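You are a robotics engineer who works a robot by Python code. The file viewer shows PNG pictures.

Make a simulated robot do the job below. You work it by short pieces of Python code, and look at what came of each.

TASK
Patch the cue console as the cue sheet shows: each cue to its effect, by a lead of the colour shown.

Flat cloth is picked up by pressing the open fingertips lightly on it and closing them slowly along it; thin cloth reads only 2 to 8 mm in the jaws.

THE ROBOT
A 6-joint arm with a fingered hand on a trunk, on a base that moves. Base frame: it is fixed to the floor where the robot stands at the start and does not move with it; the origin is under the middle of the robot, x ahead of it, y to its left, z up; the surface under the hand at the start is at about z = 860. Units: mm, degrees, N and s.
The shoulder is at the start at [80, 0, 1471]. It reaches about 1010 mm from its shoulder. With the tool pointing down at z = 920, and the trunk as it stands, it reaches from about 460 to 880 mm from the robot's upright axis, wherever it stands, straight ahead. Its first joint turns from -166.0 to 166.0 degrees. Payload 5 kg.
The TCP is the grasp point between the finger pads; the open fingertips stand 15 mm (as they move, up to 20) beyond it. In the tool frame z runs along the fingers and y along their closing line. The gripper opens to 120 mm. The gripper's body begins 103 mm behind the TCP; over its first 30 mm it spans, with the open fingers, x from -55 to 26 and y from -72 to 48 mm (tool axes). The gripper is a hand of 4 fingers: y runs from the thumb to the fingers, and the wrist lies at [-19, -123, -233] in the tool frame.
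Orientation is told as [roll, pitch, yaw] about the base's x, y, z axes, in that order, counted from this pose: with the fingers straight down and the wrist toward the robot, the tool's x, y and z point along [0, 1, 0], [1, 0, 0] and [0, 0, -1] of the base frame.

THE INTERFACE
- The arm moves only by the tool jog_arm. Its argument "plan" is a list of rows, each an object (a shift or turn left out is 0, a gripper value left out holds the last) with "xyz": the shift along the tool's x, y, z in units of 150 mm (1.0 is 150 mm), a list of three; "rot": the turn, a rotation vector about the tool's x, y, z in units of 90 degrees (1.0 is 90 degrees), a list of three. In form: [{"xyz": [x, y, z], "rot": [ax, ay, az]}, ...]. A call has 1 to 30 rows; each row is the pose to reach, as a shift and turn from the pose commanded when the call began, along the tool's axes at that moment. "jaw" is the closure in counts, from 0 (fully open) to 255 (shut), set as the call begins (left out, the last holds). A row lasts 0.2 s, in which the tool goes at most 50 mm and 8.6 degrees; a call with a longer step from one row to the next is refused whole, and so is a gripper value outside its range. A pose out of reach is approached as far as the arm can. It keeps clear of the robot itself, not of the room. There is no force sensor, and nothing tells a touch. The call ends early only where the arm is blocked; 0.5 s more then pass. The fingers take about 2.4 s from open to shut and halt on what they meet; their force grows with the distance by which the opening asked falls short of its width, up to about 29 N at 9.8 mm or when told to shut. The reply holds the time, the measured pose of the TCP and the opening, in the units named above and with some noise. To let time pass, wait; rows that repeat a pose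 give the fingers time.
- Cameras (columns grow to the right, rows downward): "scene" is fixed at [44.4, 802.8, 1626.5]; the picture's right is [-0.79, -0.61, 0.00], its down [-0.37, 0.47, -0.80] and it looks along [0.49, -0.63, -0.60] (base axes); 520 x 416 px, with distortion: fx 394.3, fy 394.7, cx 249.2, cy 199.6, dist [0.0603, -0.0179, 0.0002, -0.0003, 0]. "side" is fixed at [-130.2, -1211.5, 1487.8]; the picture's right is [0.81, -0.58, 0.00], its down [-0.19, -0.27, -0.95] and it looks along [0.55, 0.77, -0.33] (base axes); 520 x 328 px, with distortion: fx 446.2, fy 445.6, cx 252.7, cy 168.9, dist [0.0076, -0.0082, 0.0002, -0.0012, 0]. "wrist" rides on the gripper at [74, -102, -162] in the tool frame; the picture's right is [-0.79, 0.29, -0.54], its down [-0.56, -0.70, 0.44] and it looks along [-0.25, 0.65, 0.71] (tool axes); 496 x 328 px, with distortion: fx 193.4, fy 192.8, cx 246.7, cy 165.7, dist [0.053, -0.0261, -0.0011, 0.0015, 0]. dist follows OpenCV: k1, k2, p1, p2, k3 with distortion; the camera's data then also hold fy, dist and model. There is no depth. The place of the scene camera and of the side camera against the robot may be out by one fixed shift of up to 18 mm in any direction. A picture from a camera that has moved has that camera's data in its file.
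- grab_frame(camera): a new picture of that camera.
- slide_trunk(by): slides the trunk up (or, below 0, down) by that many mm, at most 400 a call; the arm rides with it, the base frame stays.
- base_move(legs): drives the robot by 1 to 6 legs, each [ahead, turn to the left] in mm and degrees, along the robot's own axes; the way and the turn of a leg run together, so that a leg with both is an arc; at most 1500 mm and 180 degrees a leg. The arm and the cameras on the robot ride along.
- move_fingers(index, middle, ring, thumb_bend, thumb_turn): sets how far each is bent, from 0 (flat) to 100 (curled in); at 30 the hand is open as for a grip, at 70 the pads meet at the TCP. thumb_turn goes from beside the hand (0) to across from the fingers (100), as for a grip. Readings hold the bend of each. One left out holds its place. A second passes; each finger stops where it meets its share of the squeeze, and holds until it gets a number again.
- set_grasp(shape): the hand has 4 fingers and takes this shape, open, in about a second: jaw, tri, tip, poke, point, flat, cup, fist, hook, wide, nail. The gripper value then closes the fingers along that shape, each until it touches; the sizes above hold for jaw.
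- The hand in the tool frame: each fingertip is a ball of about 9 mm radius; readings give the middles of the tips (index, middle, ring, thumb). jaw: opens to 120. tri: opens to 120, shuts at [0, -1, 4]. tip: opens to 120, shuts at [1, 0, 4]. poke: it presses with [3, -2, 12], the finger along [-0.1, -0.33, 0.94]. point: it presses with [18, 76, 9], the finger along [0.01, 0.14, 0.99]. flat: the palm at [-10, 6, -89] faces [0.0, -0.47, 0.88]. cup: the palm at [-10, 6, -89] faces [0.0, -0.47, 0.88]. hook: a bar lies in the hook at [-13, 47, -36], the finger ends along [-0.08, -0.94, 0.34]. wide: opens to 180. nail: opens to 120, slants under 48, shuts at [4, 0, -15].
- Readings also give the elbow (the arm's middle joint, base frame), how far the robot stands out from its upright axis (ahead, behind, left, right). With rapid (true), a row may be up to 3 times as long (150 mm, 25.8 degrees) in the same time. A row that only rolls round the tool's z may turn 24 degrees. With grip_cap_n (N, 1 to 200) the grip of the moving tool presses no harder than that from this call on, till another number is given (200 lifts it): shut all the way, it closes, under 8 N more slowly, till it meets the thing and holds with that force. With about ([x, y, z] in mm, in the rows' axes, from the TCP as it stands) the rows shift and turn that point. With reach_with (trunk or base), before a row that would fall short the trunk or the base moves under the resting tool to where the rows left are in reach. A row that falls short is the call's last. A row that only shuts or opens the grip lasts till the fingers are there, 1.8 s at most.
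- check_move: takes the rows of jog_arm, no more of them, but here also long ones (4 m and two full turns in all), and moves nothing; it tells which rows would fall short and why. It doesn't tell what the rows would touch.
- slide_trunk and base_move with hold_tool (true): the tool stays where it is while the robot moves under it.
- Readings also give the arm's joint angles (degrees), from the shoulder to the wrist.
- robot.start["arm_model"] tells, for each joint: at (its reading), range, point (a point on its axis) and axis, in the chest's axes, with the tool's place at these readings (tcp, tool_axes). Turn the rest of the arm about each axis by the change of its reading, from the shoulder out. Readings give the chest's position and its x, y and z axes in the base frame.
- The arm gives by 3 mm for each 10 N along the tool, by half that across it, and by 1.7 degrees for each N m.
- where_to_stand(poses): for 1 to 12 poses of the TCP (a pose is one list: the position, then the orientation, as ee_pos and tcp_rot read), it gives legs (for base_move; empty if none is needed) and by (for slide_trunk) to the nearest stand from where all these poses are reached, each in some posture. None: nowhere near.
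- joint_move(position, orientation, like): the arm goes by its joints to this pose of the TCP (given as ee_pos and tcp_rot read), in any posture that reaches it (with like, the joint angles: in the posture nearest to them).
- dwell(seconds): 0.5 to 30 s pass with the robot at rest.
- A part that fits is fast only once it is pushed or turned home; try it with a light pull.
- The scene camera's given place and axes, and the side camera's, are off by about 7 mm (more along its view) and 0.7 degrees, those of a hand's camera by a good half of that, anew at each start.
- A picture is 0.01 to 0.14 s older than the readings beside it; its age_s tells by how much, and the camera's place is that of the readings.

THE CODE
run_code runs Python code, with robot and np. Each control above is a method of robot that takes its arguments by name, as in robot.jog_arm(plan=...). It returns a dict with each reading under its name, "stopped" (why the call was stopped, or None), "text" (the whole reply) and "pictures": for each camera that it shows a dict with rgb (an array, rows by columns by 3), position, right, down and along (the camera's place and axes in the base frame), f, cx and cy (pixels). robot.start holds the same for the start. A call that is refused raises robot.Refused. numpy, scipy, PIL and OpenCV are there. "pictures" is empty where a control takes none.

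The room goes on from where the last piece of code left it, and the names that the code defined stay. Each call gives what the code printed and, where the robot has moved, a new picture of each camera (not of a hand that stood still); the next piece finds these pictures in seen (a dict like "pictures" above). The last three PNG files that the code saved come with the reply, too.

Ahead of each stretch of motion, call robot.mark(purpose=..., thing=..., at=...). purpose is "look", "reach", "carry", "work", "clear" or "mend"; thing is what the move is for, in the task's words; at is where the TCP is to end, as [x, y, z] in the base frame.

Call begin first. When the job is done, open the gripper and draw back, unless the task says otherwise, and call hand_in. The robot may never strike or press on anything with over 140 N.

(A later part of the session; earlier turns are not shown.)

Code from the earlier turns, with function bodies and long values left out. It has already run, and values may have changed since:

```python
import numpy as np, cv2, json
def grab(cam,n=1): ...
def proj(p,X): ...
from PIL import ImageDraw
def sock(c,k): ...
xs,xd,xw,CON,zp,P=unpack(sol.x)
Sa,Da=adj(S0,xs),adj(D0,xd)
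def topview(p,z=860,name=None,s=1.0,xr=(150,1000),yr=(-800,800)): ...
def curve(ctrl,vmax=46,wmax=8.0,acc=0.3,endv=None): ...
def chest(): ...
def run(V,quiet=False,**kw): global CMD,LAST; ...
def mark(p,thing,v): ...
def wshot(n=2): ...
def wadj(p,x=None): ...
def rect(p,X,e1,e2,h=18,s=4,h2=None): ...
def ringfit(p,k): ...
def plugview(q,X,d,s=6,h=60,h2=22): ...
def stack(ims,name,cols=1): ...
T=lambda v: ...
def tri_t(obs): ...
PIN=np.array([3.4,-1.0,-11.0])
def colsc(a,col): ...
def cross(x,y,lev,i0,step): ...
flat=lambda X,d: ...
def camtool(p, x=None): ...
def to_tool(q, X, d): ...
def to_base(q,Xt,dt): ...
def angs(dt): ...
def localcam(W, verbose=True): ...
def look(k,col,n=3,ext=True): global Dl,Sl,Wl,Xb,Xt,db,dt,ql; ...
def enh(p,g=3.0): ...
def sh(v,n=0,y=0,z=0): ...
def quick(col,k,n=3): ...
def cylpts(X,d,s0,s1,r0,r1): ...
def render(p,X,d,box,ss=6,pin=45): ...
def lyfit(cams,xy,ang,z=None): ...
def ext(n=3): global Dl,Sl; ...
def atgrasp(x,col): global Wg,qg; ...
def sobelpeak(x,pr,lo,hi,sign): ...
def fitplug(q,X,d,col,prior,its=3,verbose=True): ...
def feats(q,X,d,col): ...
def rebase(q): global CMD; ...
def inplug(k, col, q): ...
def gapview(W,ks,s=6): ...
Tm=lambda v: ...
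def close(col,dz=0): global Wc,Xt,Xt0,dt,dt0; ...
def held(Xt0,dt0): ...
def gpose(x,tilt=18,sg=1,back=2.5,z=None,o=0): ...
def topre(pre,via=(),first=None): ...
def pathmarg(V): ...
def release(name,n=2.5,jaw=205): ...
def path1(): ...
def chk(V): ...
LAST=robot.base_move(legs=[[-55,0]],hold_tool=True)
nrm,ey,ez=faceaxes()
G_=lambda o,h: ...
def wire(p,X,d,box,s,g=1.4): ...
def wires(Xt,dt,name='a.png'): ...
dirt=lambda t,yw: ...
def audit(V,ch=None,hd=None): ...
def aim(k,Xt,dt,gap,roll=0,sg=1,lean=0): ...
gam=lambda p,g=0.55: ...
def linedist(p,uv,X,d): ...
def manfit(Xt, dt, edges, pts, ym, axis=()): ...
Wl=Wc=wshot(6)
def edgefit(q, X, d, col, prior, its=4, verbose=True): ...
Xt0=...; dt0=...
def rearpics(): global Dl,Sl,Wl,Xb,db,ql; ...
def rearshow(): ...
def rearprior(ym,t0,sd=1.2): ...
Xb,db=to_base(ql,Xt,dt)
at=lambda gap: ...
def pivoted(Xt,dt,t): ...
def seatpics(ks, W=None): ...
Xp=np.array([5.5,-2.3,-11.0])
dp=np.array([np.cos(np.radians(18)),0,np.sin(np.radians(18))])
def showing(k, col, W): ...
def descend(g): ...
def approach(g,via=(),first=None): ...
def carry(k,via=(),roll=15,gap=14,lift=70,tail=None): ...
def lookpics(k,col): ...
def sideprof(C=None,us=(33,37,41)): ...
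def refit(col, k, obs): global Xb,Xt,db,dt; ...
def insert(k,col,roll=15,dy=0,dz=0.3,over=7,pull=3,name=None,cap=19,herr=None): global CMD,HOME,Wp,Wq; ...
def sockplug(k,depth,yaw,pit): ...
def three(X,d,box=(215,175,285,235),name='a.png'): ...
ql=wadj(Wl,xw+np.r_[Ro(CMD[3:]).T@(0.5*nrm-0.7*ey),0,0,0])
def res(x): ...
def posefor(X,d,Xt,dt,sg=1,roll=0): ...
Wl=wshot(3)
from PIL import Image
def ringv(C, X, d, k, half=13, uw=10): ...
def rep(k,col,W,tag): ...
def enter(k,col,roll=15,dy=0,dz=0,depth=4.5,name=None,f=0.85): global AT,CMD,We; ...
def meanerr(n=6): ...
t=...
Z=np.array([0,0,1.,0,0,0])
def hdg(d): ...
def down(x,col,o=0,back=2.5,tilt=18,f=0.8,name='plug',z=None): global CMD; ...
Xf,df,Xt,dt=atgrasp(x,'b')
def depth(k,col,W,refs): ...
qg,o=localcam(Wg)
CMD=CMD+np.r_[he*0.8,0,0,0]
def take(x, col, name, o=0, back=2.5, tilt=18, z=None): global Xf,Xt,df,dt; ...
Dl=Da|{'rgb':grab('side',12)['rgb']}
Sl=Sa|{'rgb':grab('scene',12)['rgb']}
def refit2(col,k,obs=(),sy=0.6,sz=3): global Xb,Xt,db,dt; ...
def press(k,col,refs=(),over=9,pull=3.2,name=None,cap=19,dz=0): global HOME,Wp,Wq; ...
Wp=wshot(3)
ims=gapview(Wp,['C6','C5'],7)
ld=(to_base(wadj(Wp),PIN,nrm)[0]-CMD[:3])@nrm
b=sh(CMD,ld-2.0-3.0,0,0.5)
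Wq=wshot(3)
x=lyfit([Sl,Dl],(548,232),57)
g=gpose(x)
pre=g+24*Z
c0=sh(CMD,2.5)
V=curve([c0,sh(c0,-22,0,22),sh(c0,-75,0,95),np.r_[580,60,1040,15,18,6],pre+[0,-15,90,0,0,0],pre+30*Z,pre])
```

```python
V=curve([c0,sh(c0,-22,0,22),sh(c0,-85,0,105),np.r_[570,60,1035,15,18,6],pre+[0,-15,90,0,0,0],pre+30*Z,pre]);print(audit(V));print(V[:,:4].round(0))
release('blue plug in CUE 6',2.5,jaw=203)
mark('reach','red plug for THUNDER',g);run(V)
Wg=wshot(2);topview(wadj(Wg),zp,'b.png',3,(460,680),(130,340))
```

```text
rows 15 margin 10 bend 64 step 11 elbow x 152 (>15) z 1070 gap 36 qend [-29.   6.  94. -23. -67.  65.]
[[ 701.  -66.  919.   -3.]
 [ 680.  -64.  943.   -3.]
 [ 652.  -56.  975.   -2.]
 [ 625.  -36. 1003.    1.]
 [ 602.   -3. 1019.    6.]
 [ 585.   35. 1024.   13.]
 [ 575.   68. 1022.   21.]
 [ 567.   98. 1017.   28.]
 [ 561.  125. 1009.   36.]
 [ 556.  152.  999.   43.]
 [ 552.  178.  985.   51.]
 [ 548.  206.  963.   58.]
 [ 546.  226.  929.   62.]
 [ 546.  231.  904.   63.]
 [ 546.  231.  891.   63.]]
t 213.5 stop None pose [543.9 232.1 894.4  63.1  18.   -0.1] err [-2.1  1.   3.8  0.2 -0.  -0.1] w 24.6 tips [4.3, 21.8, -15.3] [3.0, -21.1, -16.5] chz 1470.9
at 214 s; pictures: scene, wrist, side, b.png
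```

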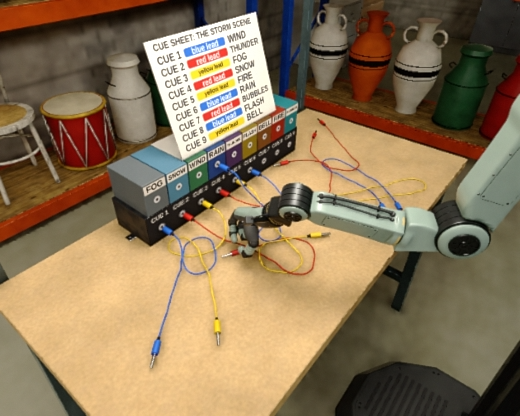

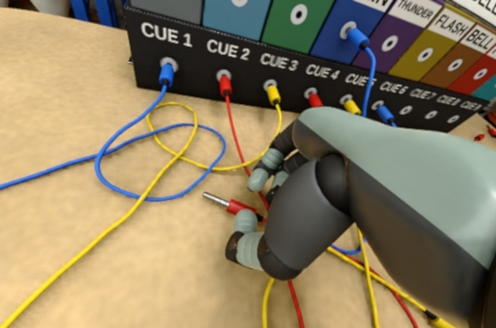

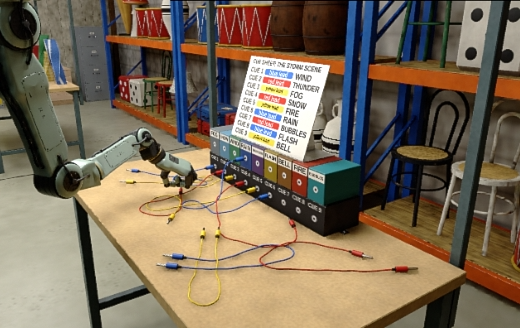

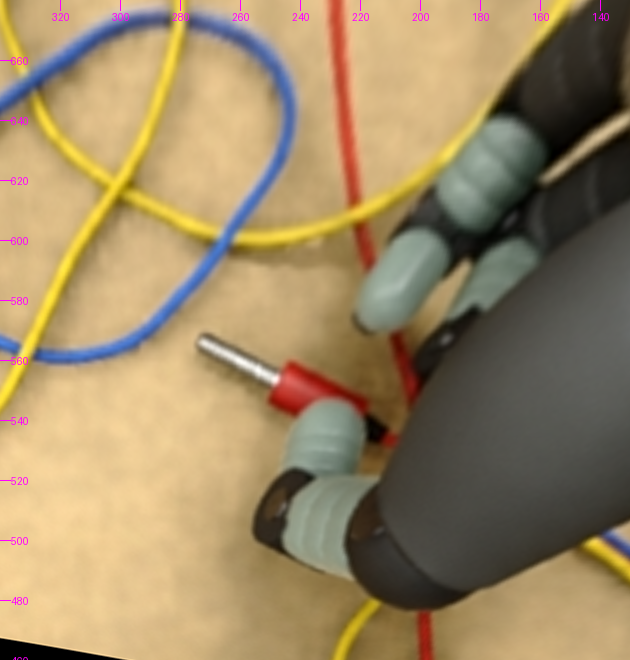

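```python
def down(x,col,o=0,back=2.5,tilt=18,f=(0.6,0.6,0.4),name='plug',z=None):
    global CMD
    Xf,df,Xt_,dt_=atgrasp(x,col);he=to_base(qg,PIN,nrm)[0]-CMD[:3];print(' hand err',he.round(1))
    CMD=CMD+np.r_[he*f,0,0,0];x=np.r_[Xf[:2],hdg(df)];g=gpose(x,tilt,1,back,z,o)
    g[3]+=360*round((CMD[3]-g[3])/360)
    n=max(2,int(np.ceil(abs(g[3]-CMD[3])/6)))
    V=[CMD+(g+13*Z-CMD)*(i+1)/n for i in range(n)]+[g+7*Z,g+2.5*Z,g]
    mark('reach',name,g);run(V);return x
if take([547,233.3,63],'r','red plug for THUNDER',z=866.3):
    e=aim('E5',Xt,dt,31,15);V,pi=carry('E5',via=[np.r_[545,190,1000,42,18,4],np.r_[560,70,1030,12,18,12]],lift=60,tail=[sh(e,-62,5,18),sh(e,-20,0,1)]);print(audit(V))
    mark('carry','red plug to THUNDER',pi);run(V,grip_cap_n=9);lookpics('E5','r')
```

```text
sockets ['C7', 'C8', 'E5', 'E6', 'E7'] shift [-0.34  0.19  0.07  0.02  0.08 -0.02] cost 1.0
 fit cost 3.9 pin n=11 rms 0.16 body n=3 w 13.4 tip 46.5 front 15.6 rear -16.4
 plug [545.71 233.68 867.17] ang 62.6 in tool [-4.24  0.8  14.55] [18.01  0.68]
 hand err [-2.2  2.9  3.2]
t 214.8 stop None pose [545.  229.  864.6  62.7  18.   -0.1] err [ 0.5 -2.4 -1.7  0.1  0.  -0.1] w 24.6 tips [4.3, 21.8, -15.3] [3.0, -21.1, -16.5] chz 1470.9
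 sockets ['C7', 'C8', 'C9', 'E6', 'E7'] shift [-0.67 -0.55  0.65  0.03  0.06  0.08] cost 1.6
 fit cost 0.9 pin n=6 rms 0.06 body n=3 w 13.6 tip 46.0 front 15.6 rear -16.5
 plug [548.05 232.37 867.17] ang 63.3 in tool [  6.81  -0.21 -11.11] [17.99 -0.53]
 fit cost 0.8 pin n=4 rms 0.03 body n=3 w 13.8 tip 46.2 front 15.5 rear -17.1
 closed w 9.3 [5.3, 11.8, -15.3] [2.2, -17.2, -17.3] in tool [  6.93  -3.55 -10.62] [17.99 -4.25] ym -3.6 hz 12.1/12.2
rows 18 margin 6 bend 78 step 9 elbow x 152 (>15) z 1070 gap 59 qend [  -8.   32.   78.  -26. -101.  104.]
t 220.2 stop None pose [678.8  11.  995.6  -5.3  16.8  15.1] err [-0.6 -0.5 -2.   0.2 -0.1  0.2] w 7.9 tips [5.6, 10.5, -14.1] [2.2, -17.2, -17.3] chz 1470.9
 sockets ['E5'] shift [ 0.25  0.93 -0.4  -0.02  0.   -0.  ] cost 0.5
 fit cost 4.3 pin n=11 rms 0.08 body n=3 w 13.5 tip 48.5 front 15.5 rear -16.9
 in hand [  7.39  -3.82 -10.61] [17.91 -1.63] tip rel socket (n,y,z) [-13.64  -2.37  -1.07] yaw,pitch [-2.19 -0.7 ]
 hand err [-0.1 -0.9 -0.7]
at 220 s; pictures: scene, wrist, side, a.png
```

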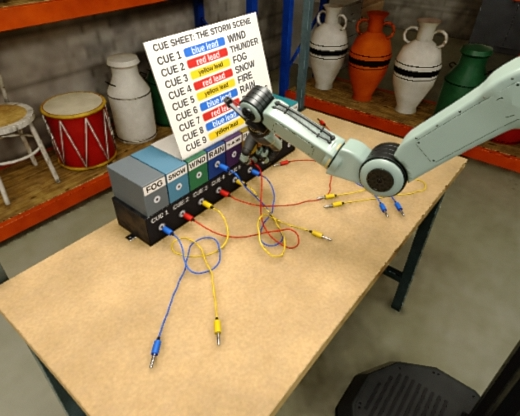

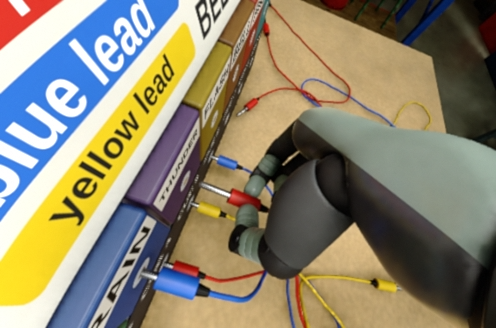

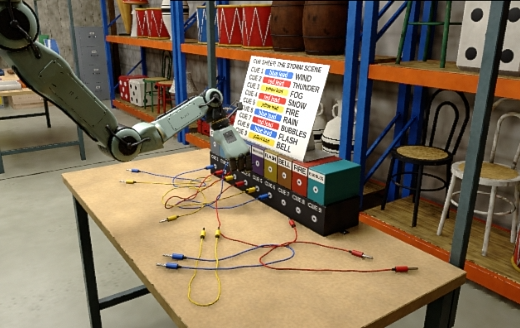

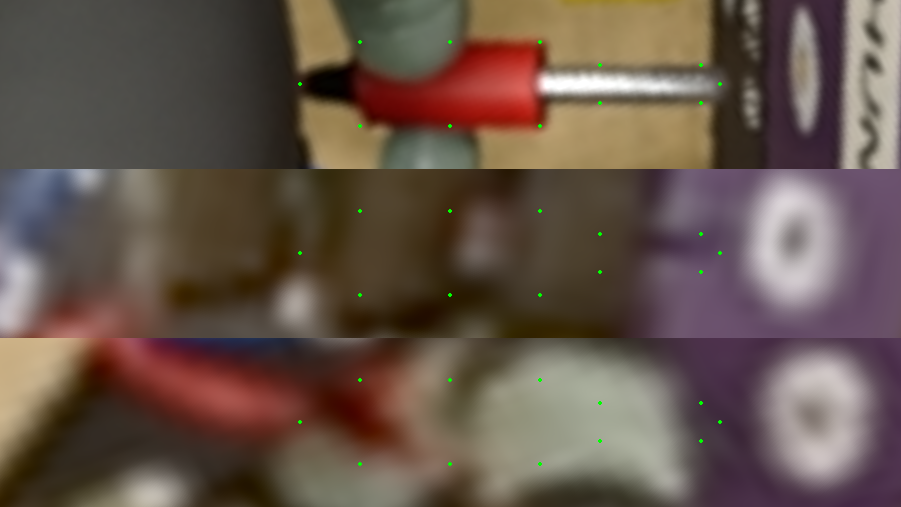

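```python
def sidezoom(n=16,us=(36,38,40,42,44,46),ch=lambda a:a[...,2]-a[...,1],gain=2.6):
    global Dl,Sl
    Dl=Da|{'rgb':grab('side',n)['rgb']};Sl=Sa|{'rgb':grab('scene',n//2)['rgb']};ims=[]
    e2=np.cross(Xb-Dl['position'],db);e2/=np.linalg.norm(e2);a,_=rect(Dl,Xb,db,e2,60,1,10)
    print(' v    ',np.arange(-10,11))
    for u in us: print(u,'L  ',a[:,60+u].mean(1).round().astype(int));print('   chr',ch(a[:,60+u]).round().astype(int))
    for C in (Dl,Sl):
        e2=np.cross(Xb-C['position'],db);e2/=np.linalg.norm(e2);a,_=rect(C,Xb+25*db,db,e2,50,10,16);a=255*np.clip(a/160,0,1)**0.8
        im=Image.fromarray(a.astype(np.uint8));ImageDraw.Draw(im).line([0,160,30,160],fill=(0,255,0));ImageDraw.Draw(im).line([970,160,1000,160],fill=(0,255,0));ims.append(im)
    stack(ims,'a.png')
sidezoom()
```

```text
v     [-10  -9  -8  -7  -6  -5  -4  -3  -2  -1   0   1   2   3   4   5   6   7   8   9  10]
36 L   [41 46 48 52 52 49 41 30 23 24 33 45 54 57 56 52 49 47 46 45 44]
   chr [10  9  8  8  7  7  8  8  9 10 11 12 13 14 14 14 14 14 14 14 14]
38 L   [62 65 67 67 65 59 49 38 29 28 35 45 54 58 57 55 54 53 53 53 54]
   chr [15 14 13 12 12 12 12 13 13 14 15 16 17 18 18 18 18 18 18 18 19]
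40 L   [65 67 67 65 61 55 47 39 33 32 36 44 52 56 57 56 56 56 56 56 56]
   chr [19 18 16 15 15 15 15 15 16 17 18 19 20 21 21 21 21 22 22 22 22]
42 L   [58 61 61 58 54 48 43 38 35 35 39 44 50 54 56 56 55 55 55 54 54]
   chr [20 19 18 17 17 17 17 17 18 18 19 20 21 22 22 22 23 23 23 23 23]
44 L   [52 54 54 52 48 43 39 37 37 38 41 46 49 52 53 53 52 53 53 54 54]
   chr [22 21 19 18 18 17 17 17 18 18 19 20 20 21 22 22 23 23 24 24 24]
46 L   [50 52 54 54 51 48 44 42 41 42 43 43 44 45 46 47 48 50 51 52 53]
   chr [21 20 19 17 17 16 16 16 16 17 18 18 19 20 21 21 22 22 23 23 23]
at 220 s; pictures: a.png
```

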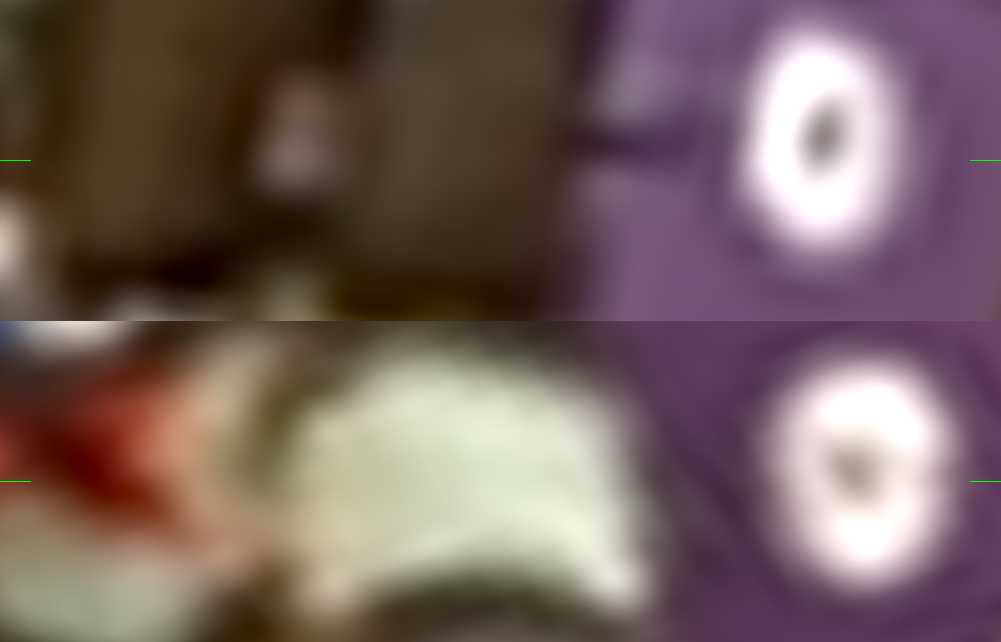

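```python
Wl2=wshot(6);Wl['rgb']=Wl2['rgb'];ql['rgb']=Wl2['rgb']
F=feats(camtool(Wl),Xt,dt,'r');print(F['pin'].round(2).T,F['body'].round(2).T,F['front'],F['rear'],F.get('tip'))
F=feats(camtool(Wc),Xt0,dt0,'r');print(F['pin'].round(2).T,F['body'].round(2).T,F['front'],F['rear'],F.get('tip'))
ims=[plugview(enh(camtool(Wl),1.2),Xt,dt,s=10,h=55,h2=14),plugview(enh(camtool(Wc),1.2),Xt0,dt0,s=10,h=55,h2=14),plugview(gam(Sl,0.7),Xb,db,s=10,h=55,h2=20),plugview(gam(Sl,0.7),sock(CON,'E4')-27*nrm,nrm,s=10,h=55,h2=14)]
stack(ims,'a.png')
uv=proj(Sl,Xb)[0];x0,y0=uv.round().astype(int);Image.fromarray(np.clip(gam(Sl,0.7)['rgb'][y0-30:y0+45,x0-45:x0+55],0,255).astype(np.uint8)).resize((1200,900),Image.BICUBIC).save('b.png')
```

```text
[[19.5  21.5  23.5  25.5  27.5  29.5  31.5  33.5  35.5  37.5  39.5 ]
 [-0.1  -0.05 -0.1  -0.1  -0.05  0.    0.1   0.05 -0.05  0.    0.1 ]
 [ 6.8   6.9   7.    6.8   6.7   6.6   6.6   6.7   6.7   6.6   6.6 ]] [[13.   11.    9.  ]
 [ 0.1   0.05  0.  ]
 [13.6  13.3  13.4 ]] 15.5 -17.0 48.5
[[19.6  35.6  37.6  39.6 ]
 [-0.05  0.    0.    0.  ]
 [ 7.1   6.8   6.8   6.8 ]] [[13.1  11.1   9.1 ]
 [ 0.05  0.   -0.05]
 [13.7  13.8  13.9 ]] 15.6 -17.1 46.3
at 220 s; pictures: a.png, b.png
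```

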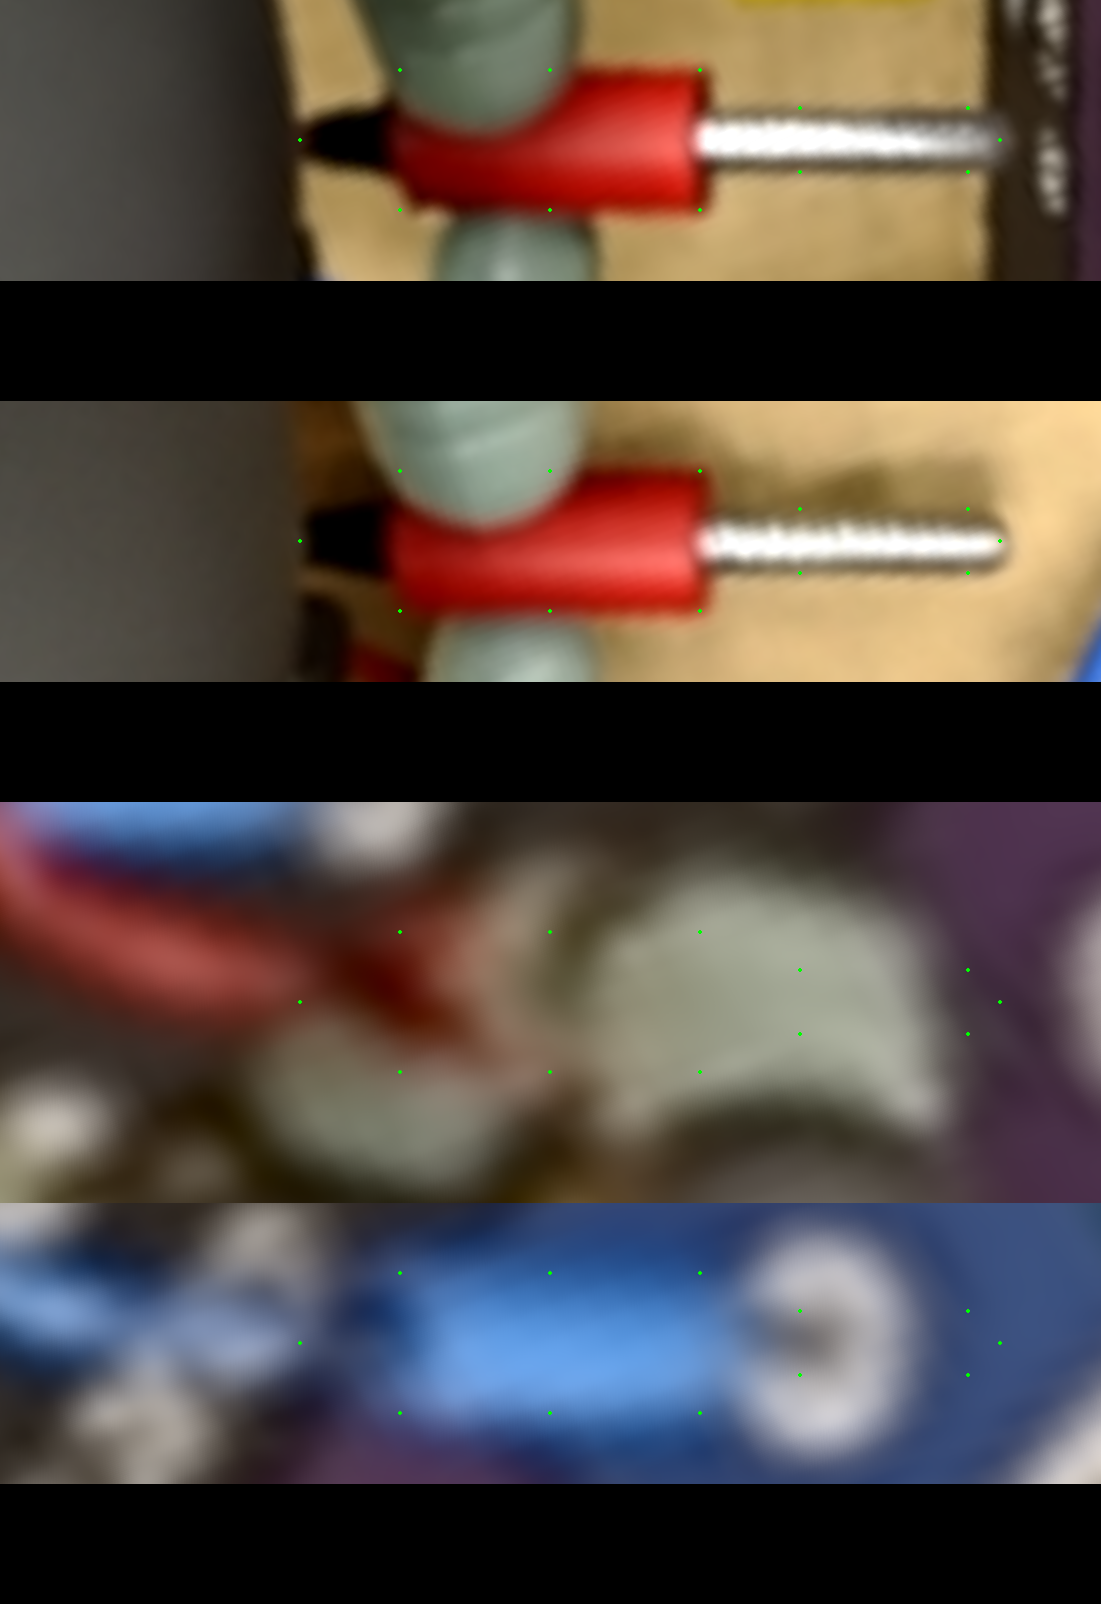

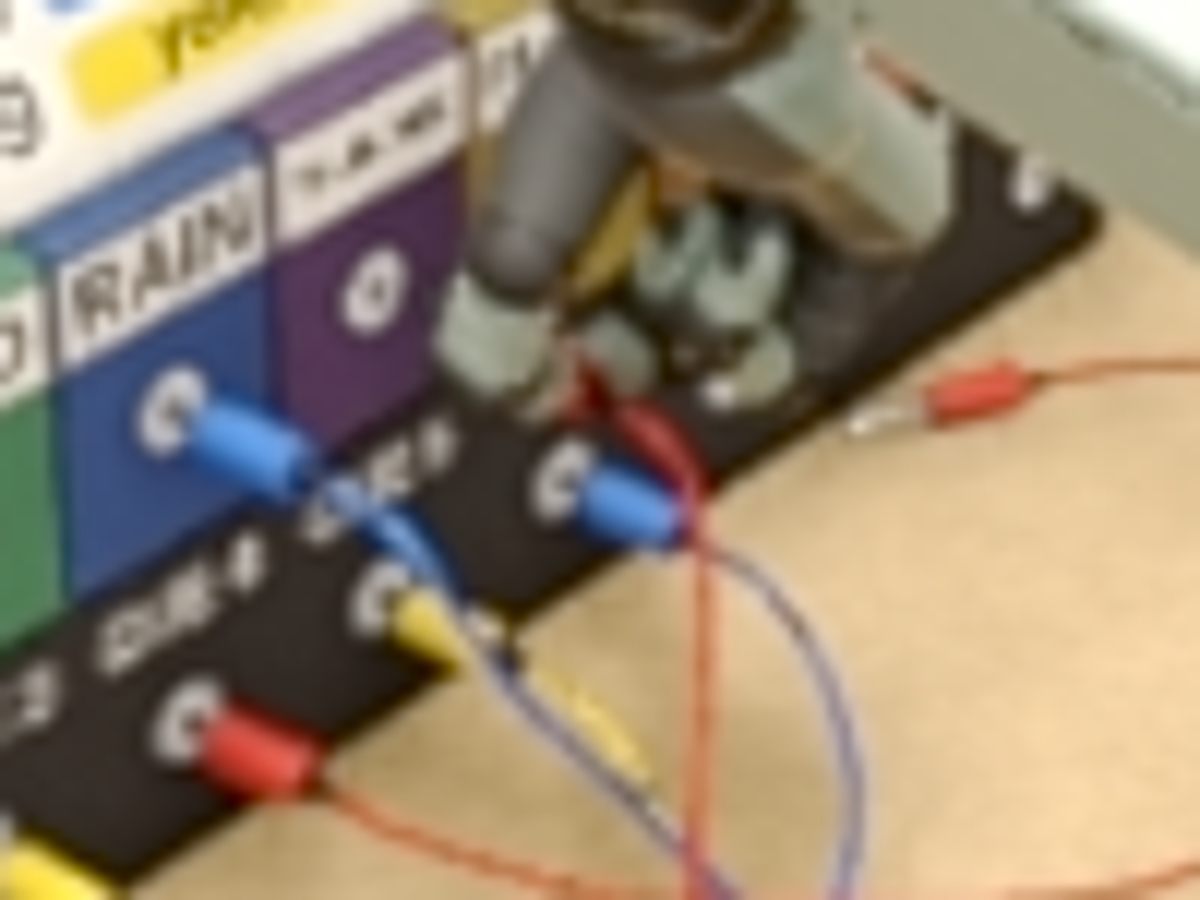

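```python
def refit3(col,k,obs=(),sy=0.8,sz=2.5,syaw=0.025,sp=0.08,pic=True):
    global Xt,dt,Xb,db
    ft=LAST['fingertips'];ym=(ft[0][1]+ft[3][1])/2-0.9
    Xb,db=to_base(ql,Xt,dt);O=[]
    for C,u,v,sg in obs:
        e2=np.cross(Xb-C['position'],db);e2/=np.linalg.norm(e2);O.append((C,proj(C,Xb+u*db+v*e2)[0],sg))
    def prior(X,d):
        a,b=to_base(ql,X,d);P=X-3.5*d;P0=Xt0-3.5*dt0
        return [(P[1]-ym-0.3)/sy,(P[2]-P0[2]-0.7)/sz,(d[1]-dt0[1])/syaw,(np.arctan2(d[2],d[0])-np.arctan2(dt0[2],dt0[0]))/sp]+[linedist(C,uv,a,b)[0]/sg for C,uv,sg in O]
    Xt,dt=fitplug(camtool(Wl),Xt,dt,col,prior);Xb,db=to_base(ql,Xt,dt);e=Xb+45*db-sock(CON,k)
    print(' ym %.1f in hand'%ym,Xt,angs(dt),'tip rel socket',np.array([e@nrm,e@ey,e@ez]),'yaw,pitch',np.degrees([np.arcsin(db@ey),np.arcsin(db@ez)]))
    if pic: stack([plugview(ql,Xb,db,s=6,h=75,h2=14),plugview(gam(Dl,0.6),Xb,db,s=6,h=75,h2=14),plugview(gam(Sl,0.6),Xb,db,s=6,h=75,h2=14)],'b.png')
keep=Xt.copy(),dt.copy();refit3('r','E5');Xt,dt=keep
refit3('r','E5',[(Dl,40,-3.9,0.7),(Sl,-22,-2.3,0.7)])
P=aim('E5',Xt,dt,-19,15);print(P,audit([P]))
```

```text
fit cost 4.1 pin n=11 rms 0.07 body n=3 w 13.4 tip 48.2 front 15.5 rear -17.2
 ym -4.2 in hand [  7.67  -4.25 -11.27] [13.79 -4.07] tip rel socket [-13.62  -1.13   3.35] yaw,pitch [-0.89  3.91]
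 fit cost 4.9 pin n=11 rms 0.05 body n=3 w 13.5 tip 48.3 front 15.5 rear -17.6
 ym -4.2 in hand [  7.41  -3.67 -10.25] [12.56 -4.7 ] tip rel socket [-13.68  -1.18   3.23] yaw,pitch [-0.6   5.25]
[711.74  10.61 998.12  -6.    11.33  14.64] rows 1 margin 15 bend 64 step 0 elbow x 372 (>15) z 1187 gap 24 qend [  -7.   41.   64.  -25. -100.  103.]
at 220 s; pictures: b.png
```

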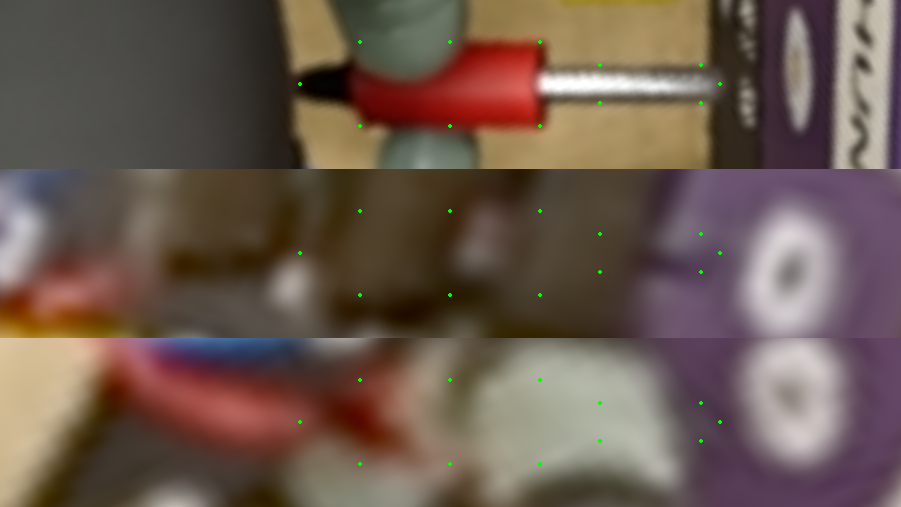

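```python
enter('E5','r',name='red plug into THUNDER',f=0.9,dz=0.2)
```

```text
rows 1 margin 16 bend 62 step 0 elbow x 377 (>15) z 1193 gap 18 qend [ -7.  42.  62. -25. -99. 104.]
t 221.8 stop None pose [698.2  10.9 996.8  -5.8  11.4  14.7] err [ 0.9 -0.  -1.5  0.2  0.1  0.1] w 7.9 tips [5.6, 10.5, -14.1] [2.2, -17.2, -17.3] chz 1470.9
  entered slip -0.3 side [-0.1  0.   0. ] pin [-0.2 -0.2 -0.2 -0.1 -0.1] showing 19.7 (hc 3) abs 2.7 load [-0.2  0.1 -2.4] w 7.9
at 222 s; pictures: scene, wrist, side, a.png
```

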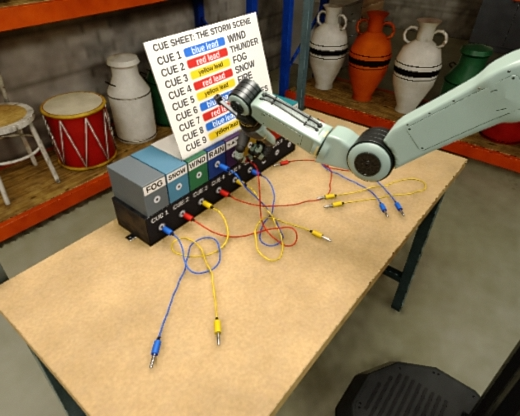

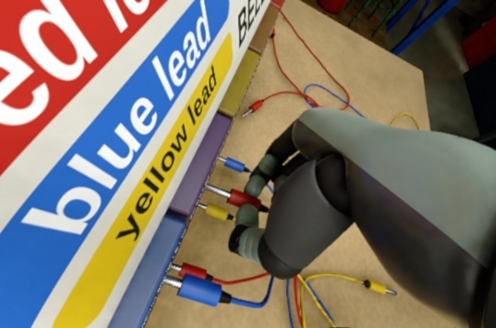

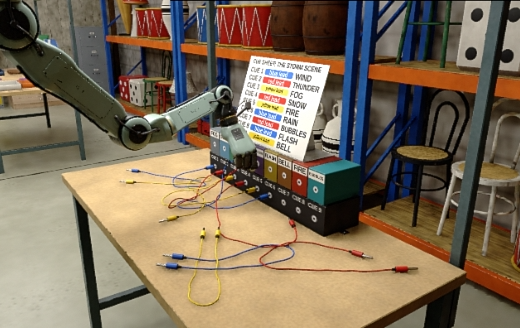

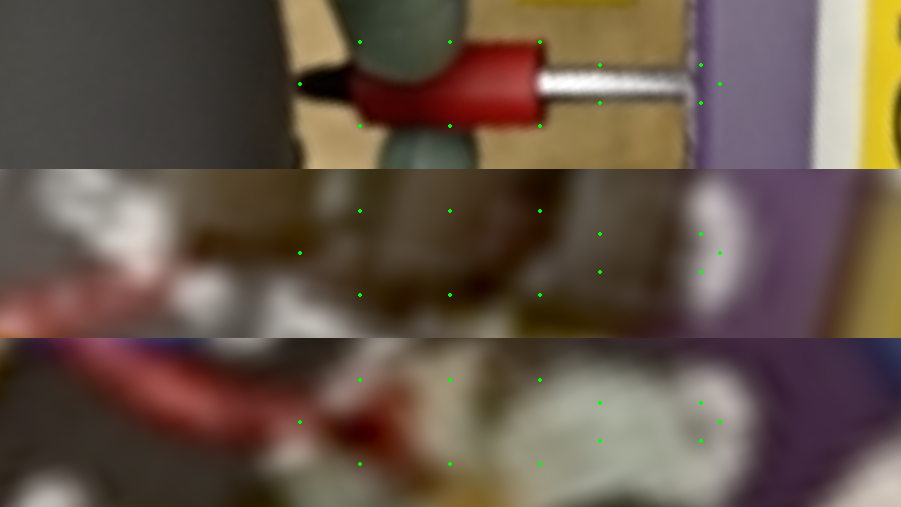

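```python
press('E5','r',[('E4','b'),('C5','y')],name='red plug in THUNDER',over=9,pull=3.2)
```

```text
t 224.0 stop None pose [712.7  10.4 998.5  -6.2  11.1  14.6] err [-6.5 -0.1  0.2 -0.2 -0.2 -0. ] w 5.7 tips [10.8, 10.3, -14.5] [0.6, -15.4, -17.4] chz 1471.1
  pressed slip -3.5 side [0.  0.1] pin  showing 12.8 (hc -14) abs 12.8 load [-6.6 -0.3 -0.6] w 5.7
  pin showing E5 12.8 | latched [('E4', 13.0), ('C5', 17.2)]
t 224.9 stop None pose [709.8  11.3 999.8  -5.6  11.6  14.6] err [ 2.8  0.6  1.5  0.4  0.3 -0. ] w 5.5 tips [6.7, 10.6, -14.2] [5.3, -16.0, -16.1] chz 1471.9
  pulled slip 0.3 side [-0.8 -0.8 -0.8] pin [-0.6 -0.4] showing 12.4 (hc -7) abs 14.1 load [0.7 0.1 1.3] w 5.5
  pin showing E5 14.1 | latched [('E4', 14.1), ('C5', 12.3)]
at 225 s; pictures: scene, wrist, side, a.png
```

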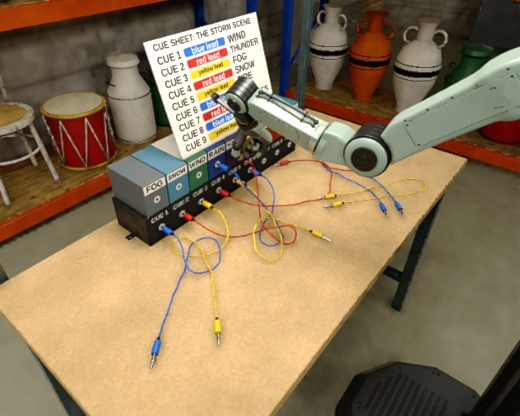

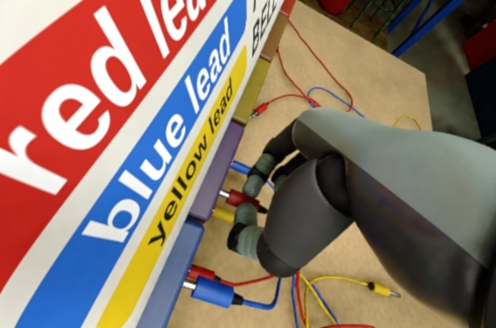

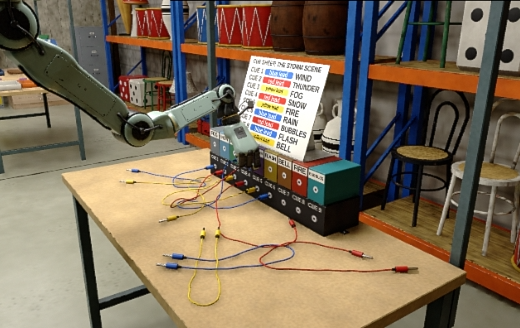

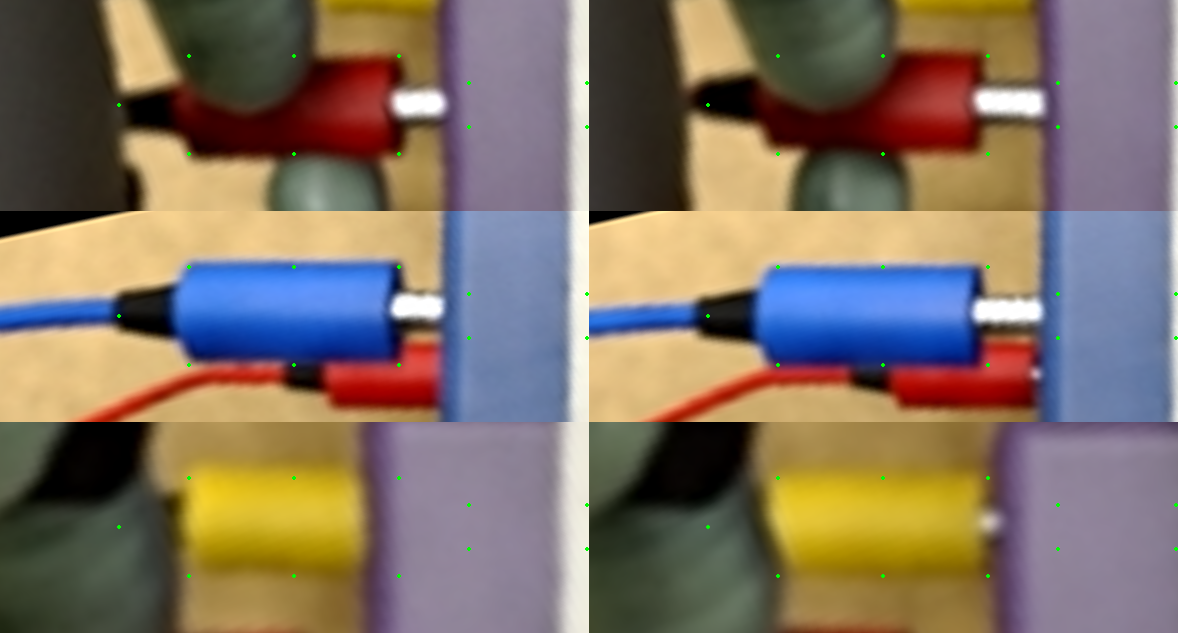

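```python
ext();topview(Sl,zp-4,'a.png',1.5,(300,760),(-250,620))
yl=lyfit([Sl],(432,437),137);bl=lyfit([Sl],(494,556),126);print(yl,bl)
ch,hd=chest();print(ch,hd)
for x in (yl,bl): print(audit([gpose(x)]),audit([gpose(x)+60*Z]))
for k in ('E1','E2','E3'):
  for dz in (0,-60):
    for roll in (10,15,25):
        print(k,dz,roll,audit([aim(k,Xp,dirt(t,0) if False else dp,gp,roll) for gp in (60,14,-26)],ch+np.array([0,0,dz]),hd))
```

```text
[429.13 438.79 135.83] [496.15 556.59 125.44]
[ -52.9    0.3 1471.9] 0.017188733338262707
rows 1 margin 55 bend 80 step 0 elbow x 190 (>15) z 1087 gap 285 qend [-37.  14.  80.  23. -60.  -9.] rows 1 margin 46 bend 89 step 0 elbow x 192 (>15) z 1088 gap 285 qend [-37.  14.  89.  21. -69.  -4.]
rows 1 margin 47 bend 49 step 0 elbow x 265 (>15) z 1155 gap 999 qend [-44.  34.  49.  13. -43.   8.] rows 1 margin 60 bend 62 step 0 elbow x 258 (>15) z 1147 gap 999 qend [-44.  32.  62.  11. -55.  11.]
E1 0 10 OUT OF REACH at rows [2]
E1 0 15 OUT OF REACH at rows [2]
E1 0 25 rows 3 margin 15 bend 33 step 19 elbow x 321 (>15) z 1182 gap 16 qend [-29.  56.  33. -19. -83. 131.]
E1 -60 10 OUT OF REACH at rows [2]
E1 -60 15 rows 3 margin 6 bend 27 step 22 elbow x 335 (>15) z 1153 gap 16 qend [-32.  63.  27. -27. -91. 131.]
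E1 -60 25 rows 3 margin 7 bend 44 step 15 elbow x 331 (>15) z 1134 gap 16 qend [-29.  56.  44. -19. -94. 128.]
E2 0 10 rows 3 margin 10 bend 35 step 18 elbow x 317 (>15) z 1173 gap 16 qend [-28.  54.  35. -32. -90. 127.]
E2 0 15 rows 3 margin 11 bend 42 step 16 elbow x 313 (>15) z 1166 gap 16 qend [-27.  51.  42. -27. -91. 125.]
E2 0 25 rows 3 margin 12 bend 52 step 13 elbow x 307 (>15) z 1152 gap 16 qend [-24.  47.  52. -18. -91. 123.]
E2 -60 10 rows 3 margin 3 bend 46 step 14 elbow x 326 (>15) z 1123 gap 16 qend [-28.  53.  46. -32. -99. 121.]
E2 -60 15 rows 3 margin 3 bend 52 step 13 elbow x 324 (>15) z 1117 gap 16 qend [-27.  51.  52. -27. -99. 121.]
E2 -60 25 rows 3 margin 4 bend 60 step 12 elbow x 321 (>15) z 1105 gap 16 qend [-24.  48.  60. -18. -99. 120.]
E3 0 10 rows 3 margin 9 bend 53 step 13 elbow x 302 (>15) z 1145 gap 16 qend [-22.  45.  53. -31. -94. 117.]
E3 0 15 rows 3 margin 10 bend 57 step 12 elbow x 299 (>15) z 1141 gap 16 qend [-21.  44.  57. -27. -94. 116.]
E3 0 25 rows 3 margin 11 bend 63 step 11 elbow x 295 (>15) z 1133 gap 16 qend [-17.  41.  63. -17. -94. 115.]
E3 -60 10 rows 3 margin 2 bend 60 step 12 elbow x 315 (>15) z 1097 gap 16 qend [ -22.   46.   60.  -32. -102.  113.]
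E3 -60 15 rows 3 margin 2 bend 64 step 11 elbow x 314 (>15) z 1093 gap 16 qend [ -21.   45.   64.  -27. -102.  113.]
E3 -60 25 rows 3 margin 3 bend 69 step 11 elbow x 312 (>15) z 1086 gap 16 qend [ -17.   43.   69.  -17. -102.  113.]
at 225 s; pictures: a.png
```

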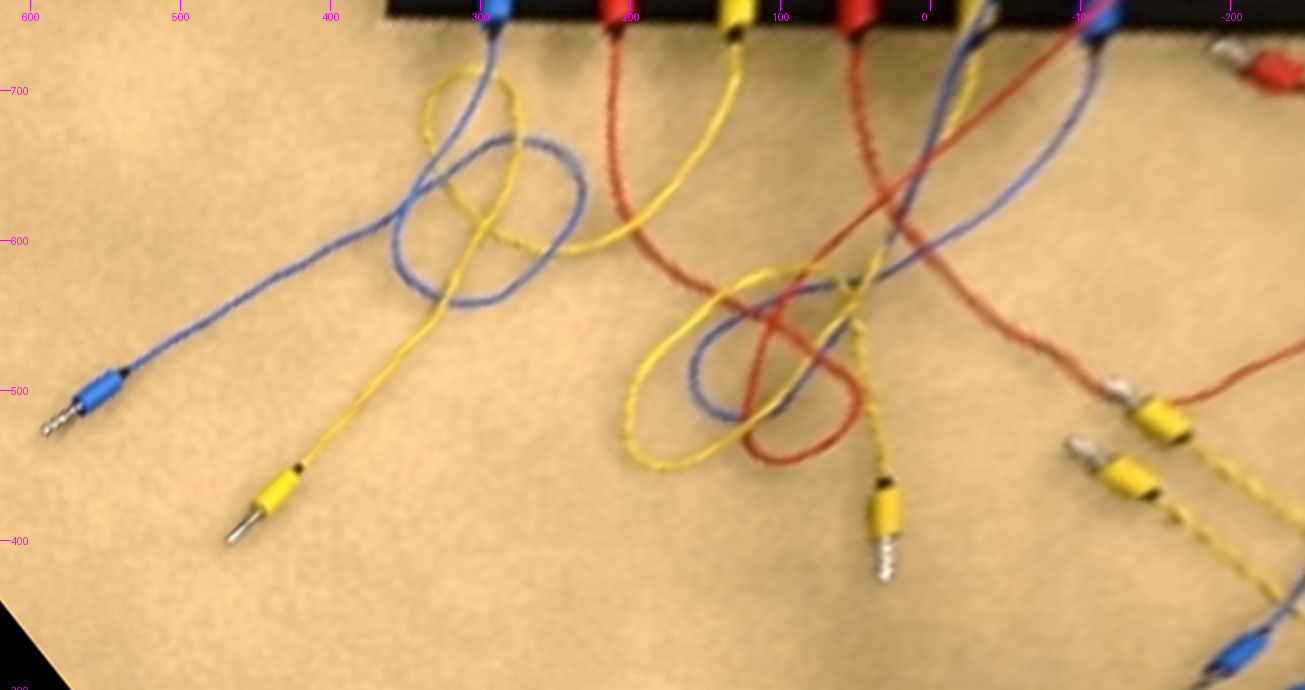

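```python
g=gpose(yl);pre=g+24*Z;c0=sh(CMD,2.8)
V=curve([c0,sh(c0,-22,0,22),sh(c0,-75,10,50),np.r_[570,170,1030,30,16,6],np.r_[470,370,990,105,18,0],pre+75*Z,pre+25*Z,pre]);print(audit(V))
release('red plug in THUNDER',2.8,jaw=203)
mark('reach','yellow plug for FOG',g);run(V)
Wg=wshot(2);topview(wadj(Wg),zp,'b.png',3,(330,560),(330,560))
```

```text
rows 23 margin 3 bend 70 step 10 elbow x 166 (>15) z 1077 gap 38 qend [-37.  14.  84.  22. -64.  -7.]
t 230.9 stop None pose [428.2 436.5 888.8 136.1  18.2   0.2] err [-2.7 -0.6 -1.8  0.3  0.2  0.2] w 25.5 tips [4.1, 21.7, -14.8] [2.9, -21.8, -15.3] chz 1469.6
at 231 s; pictures: scene, wrist, side, b.png
```

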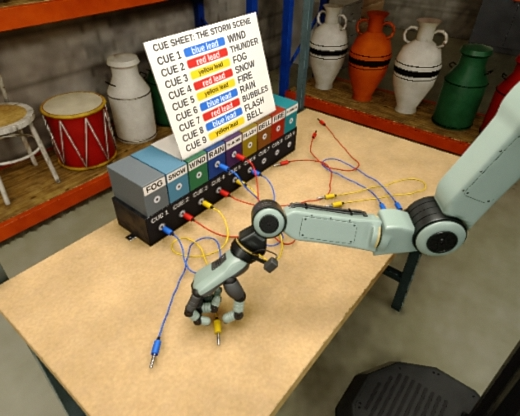

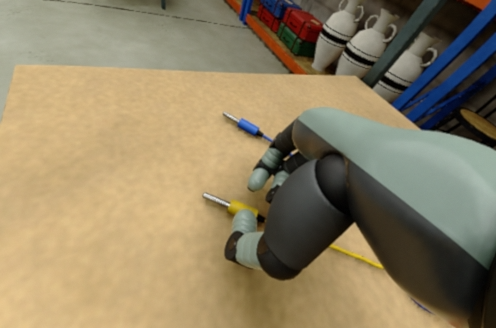

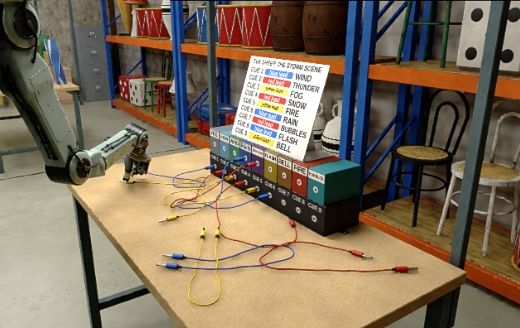

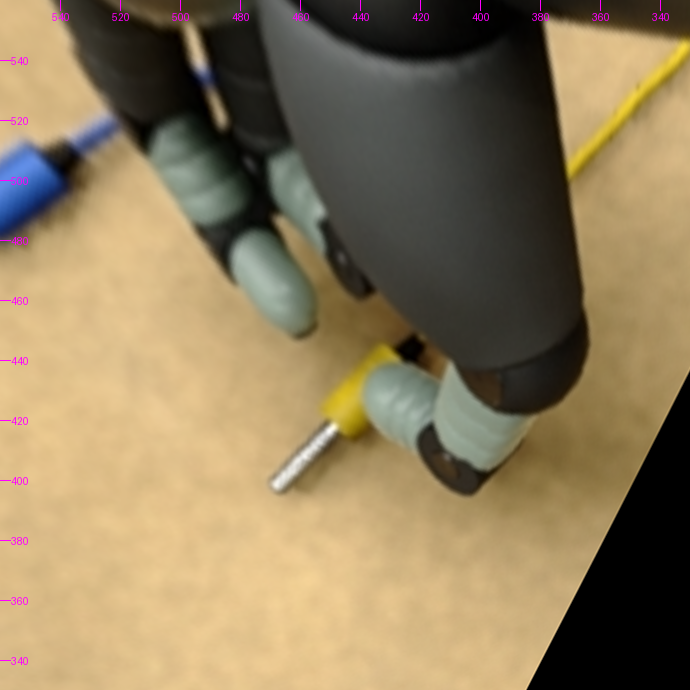

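```python
def look2(k,col,**kw):
    global Wl,ql,Xt,dt,Xb,db,Sl,Dl
    Wl=wshot(4);ql,o=localcam(Wl);Wl['o']=o
    Xt,dt=fitplug(camtool(Wl),Xt,dt,col,held(Xt0,dt0),verbose=False)
    Dl=Da|{'rgb':grab('side',10)['rgb']};Sl=Sa|{'rgb':grab('scene',6)['rgb']}
    refit3(col,k,**kw);print(' hand err',(to_base(ql,PIN,nrm)[0]-CMD[:3]).round(1))
if take([429.5,437.5,135.5],'y','yellow plug for FOG',z=866.4):
    e=aim('E1',Xt,dt,31,25);V,pi=carry('E1',roll=25,via=[np.r_[480,410,985,95,18,4],np.r_[550,350,1010,35,18,15]],lift=60,tail=[sh(e,-62,8,10),sh(e,-20,0,1)]);print(audit(V))
    mark('carry','yellow plug to FOG',pi);run(V,grip_cap_n=10);look2('E1','y')
```

```text
no sockets seen
 fit cost 1.1 pin n=11 rms 0.06 body n=3 w 14.2 tip 45.8 front 15.5 rear -17.1
 plug [428.87 437.46 867.17] ang 135.6 in tool [-2.93 -2.4   9.35] [18.17  0.5 ]
 hand err [-0.8  1.2 -2.1]
t 232.3 stop None pose [428.6 435.8 866.5 136.   18.2   0.1] err [-2.1  0.   0.1  0.4  0.2  0.1] w 25.5 tips [4.1, 21.7, -14.8] [2.9, -21.8, -15.3] chz 1469.6
 no sockets seen
 fit cost 1.2 pin n=11 rms 0.09 body n=3 w 14.4 tip 45.3 front 15.7 rear -17.0
 plug [427.9  437.92 867.17] ang 136.0 in tool [  5.55  -1.63 -11.98] [18.15  0.14]
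 fit cost 1.5 pin n=8 rms 0.10 body n=3 w 14.7 tip 45.6 front 15.6 rear -17.4
 closed w 10.1 [4.7, 11.4, -15.0] [3.3, -17.2, -17.4] in tool [  5.9   -3.56 -11.15] [18.2  -3.23] ym -3.8 hz 13.1/12.4
rows 27 margin 9 bend 49 step 10 elbow x 183 (>15) z 1082 gap 59 qend [-31.  48.  49. -18. -94. 133.]
t 239.6 stop None pose [683.3 316.  997.2  -4.3  16.8  24.7] err [-3.4  0.   0.2  0.4  0.1 -0.2] w 7.1 tips [5.1, 11.0, -14.6] [3.0, -16.1, -17.3] chz 1469.6
 sockets ['E1', 'E2'] shift [-0.    1.08  0.01 -0.01 -0.   -0.01] cost 0.5
 fit cost 0.0 pin n=0 rms 0.00 body n=3 w 13.8 tip nan front 15.7 rear -16.9
 ym -3.5 in hand [  5.45  -3.37 -10.31] [18.27 -3.25] tip rel socket [-15.37  -0.5   -1.96] yaw,pitch [0.38 0.1 ]
 hand err [-1.2 -1.  -1.1]
at 240 s; pictures: scene, wrist, side, b.png
```

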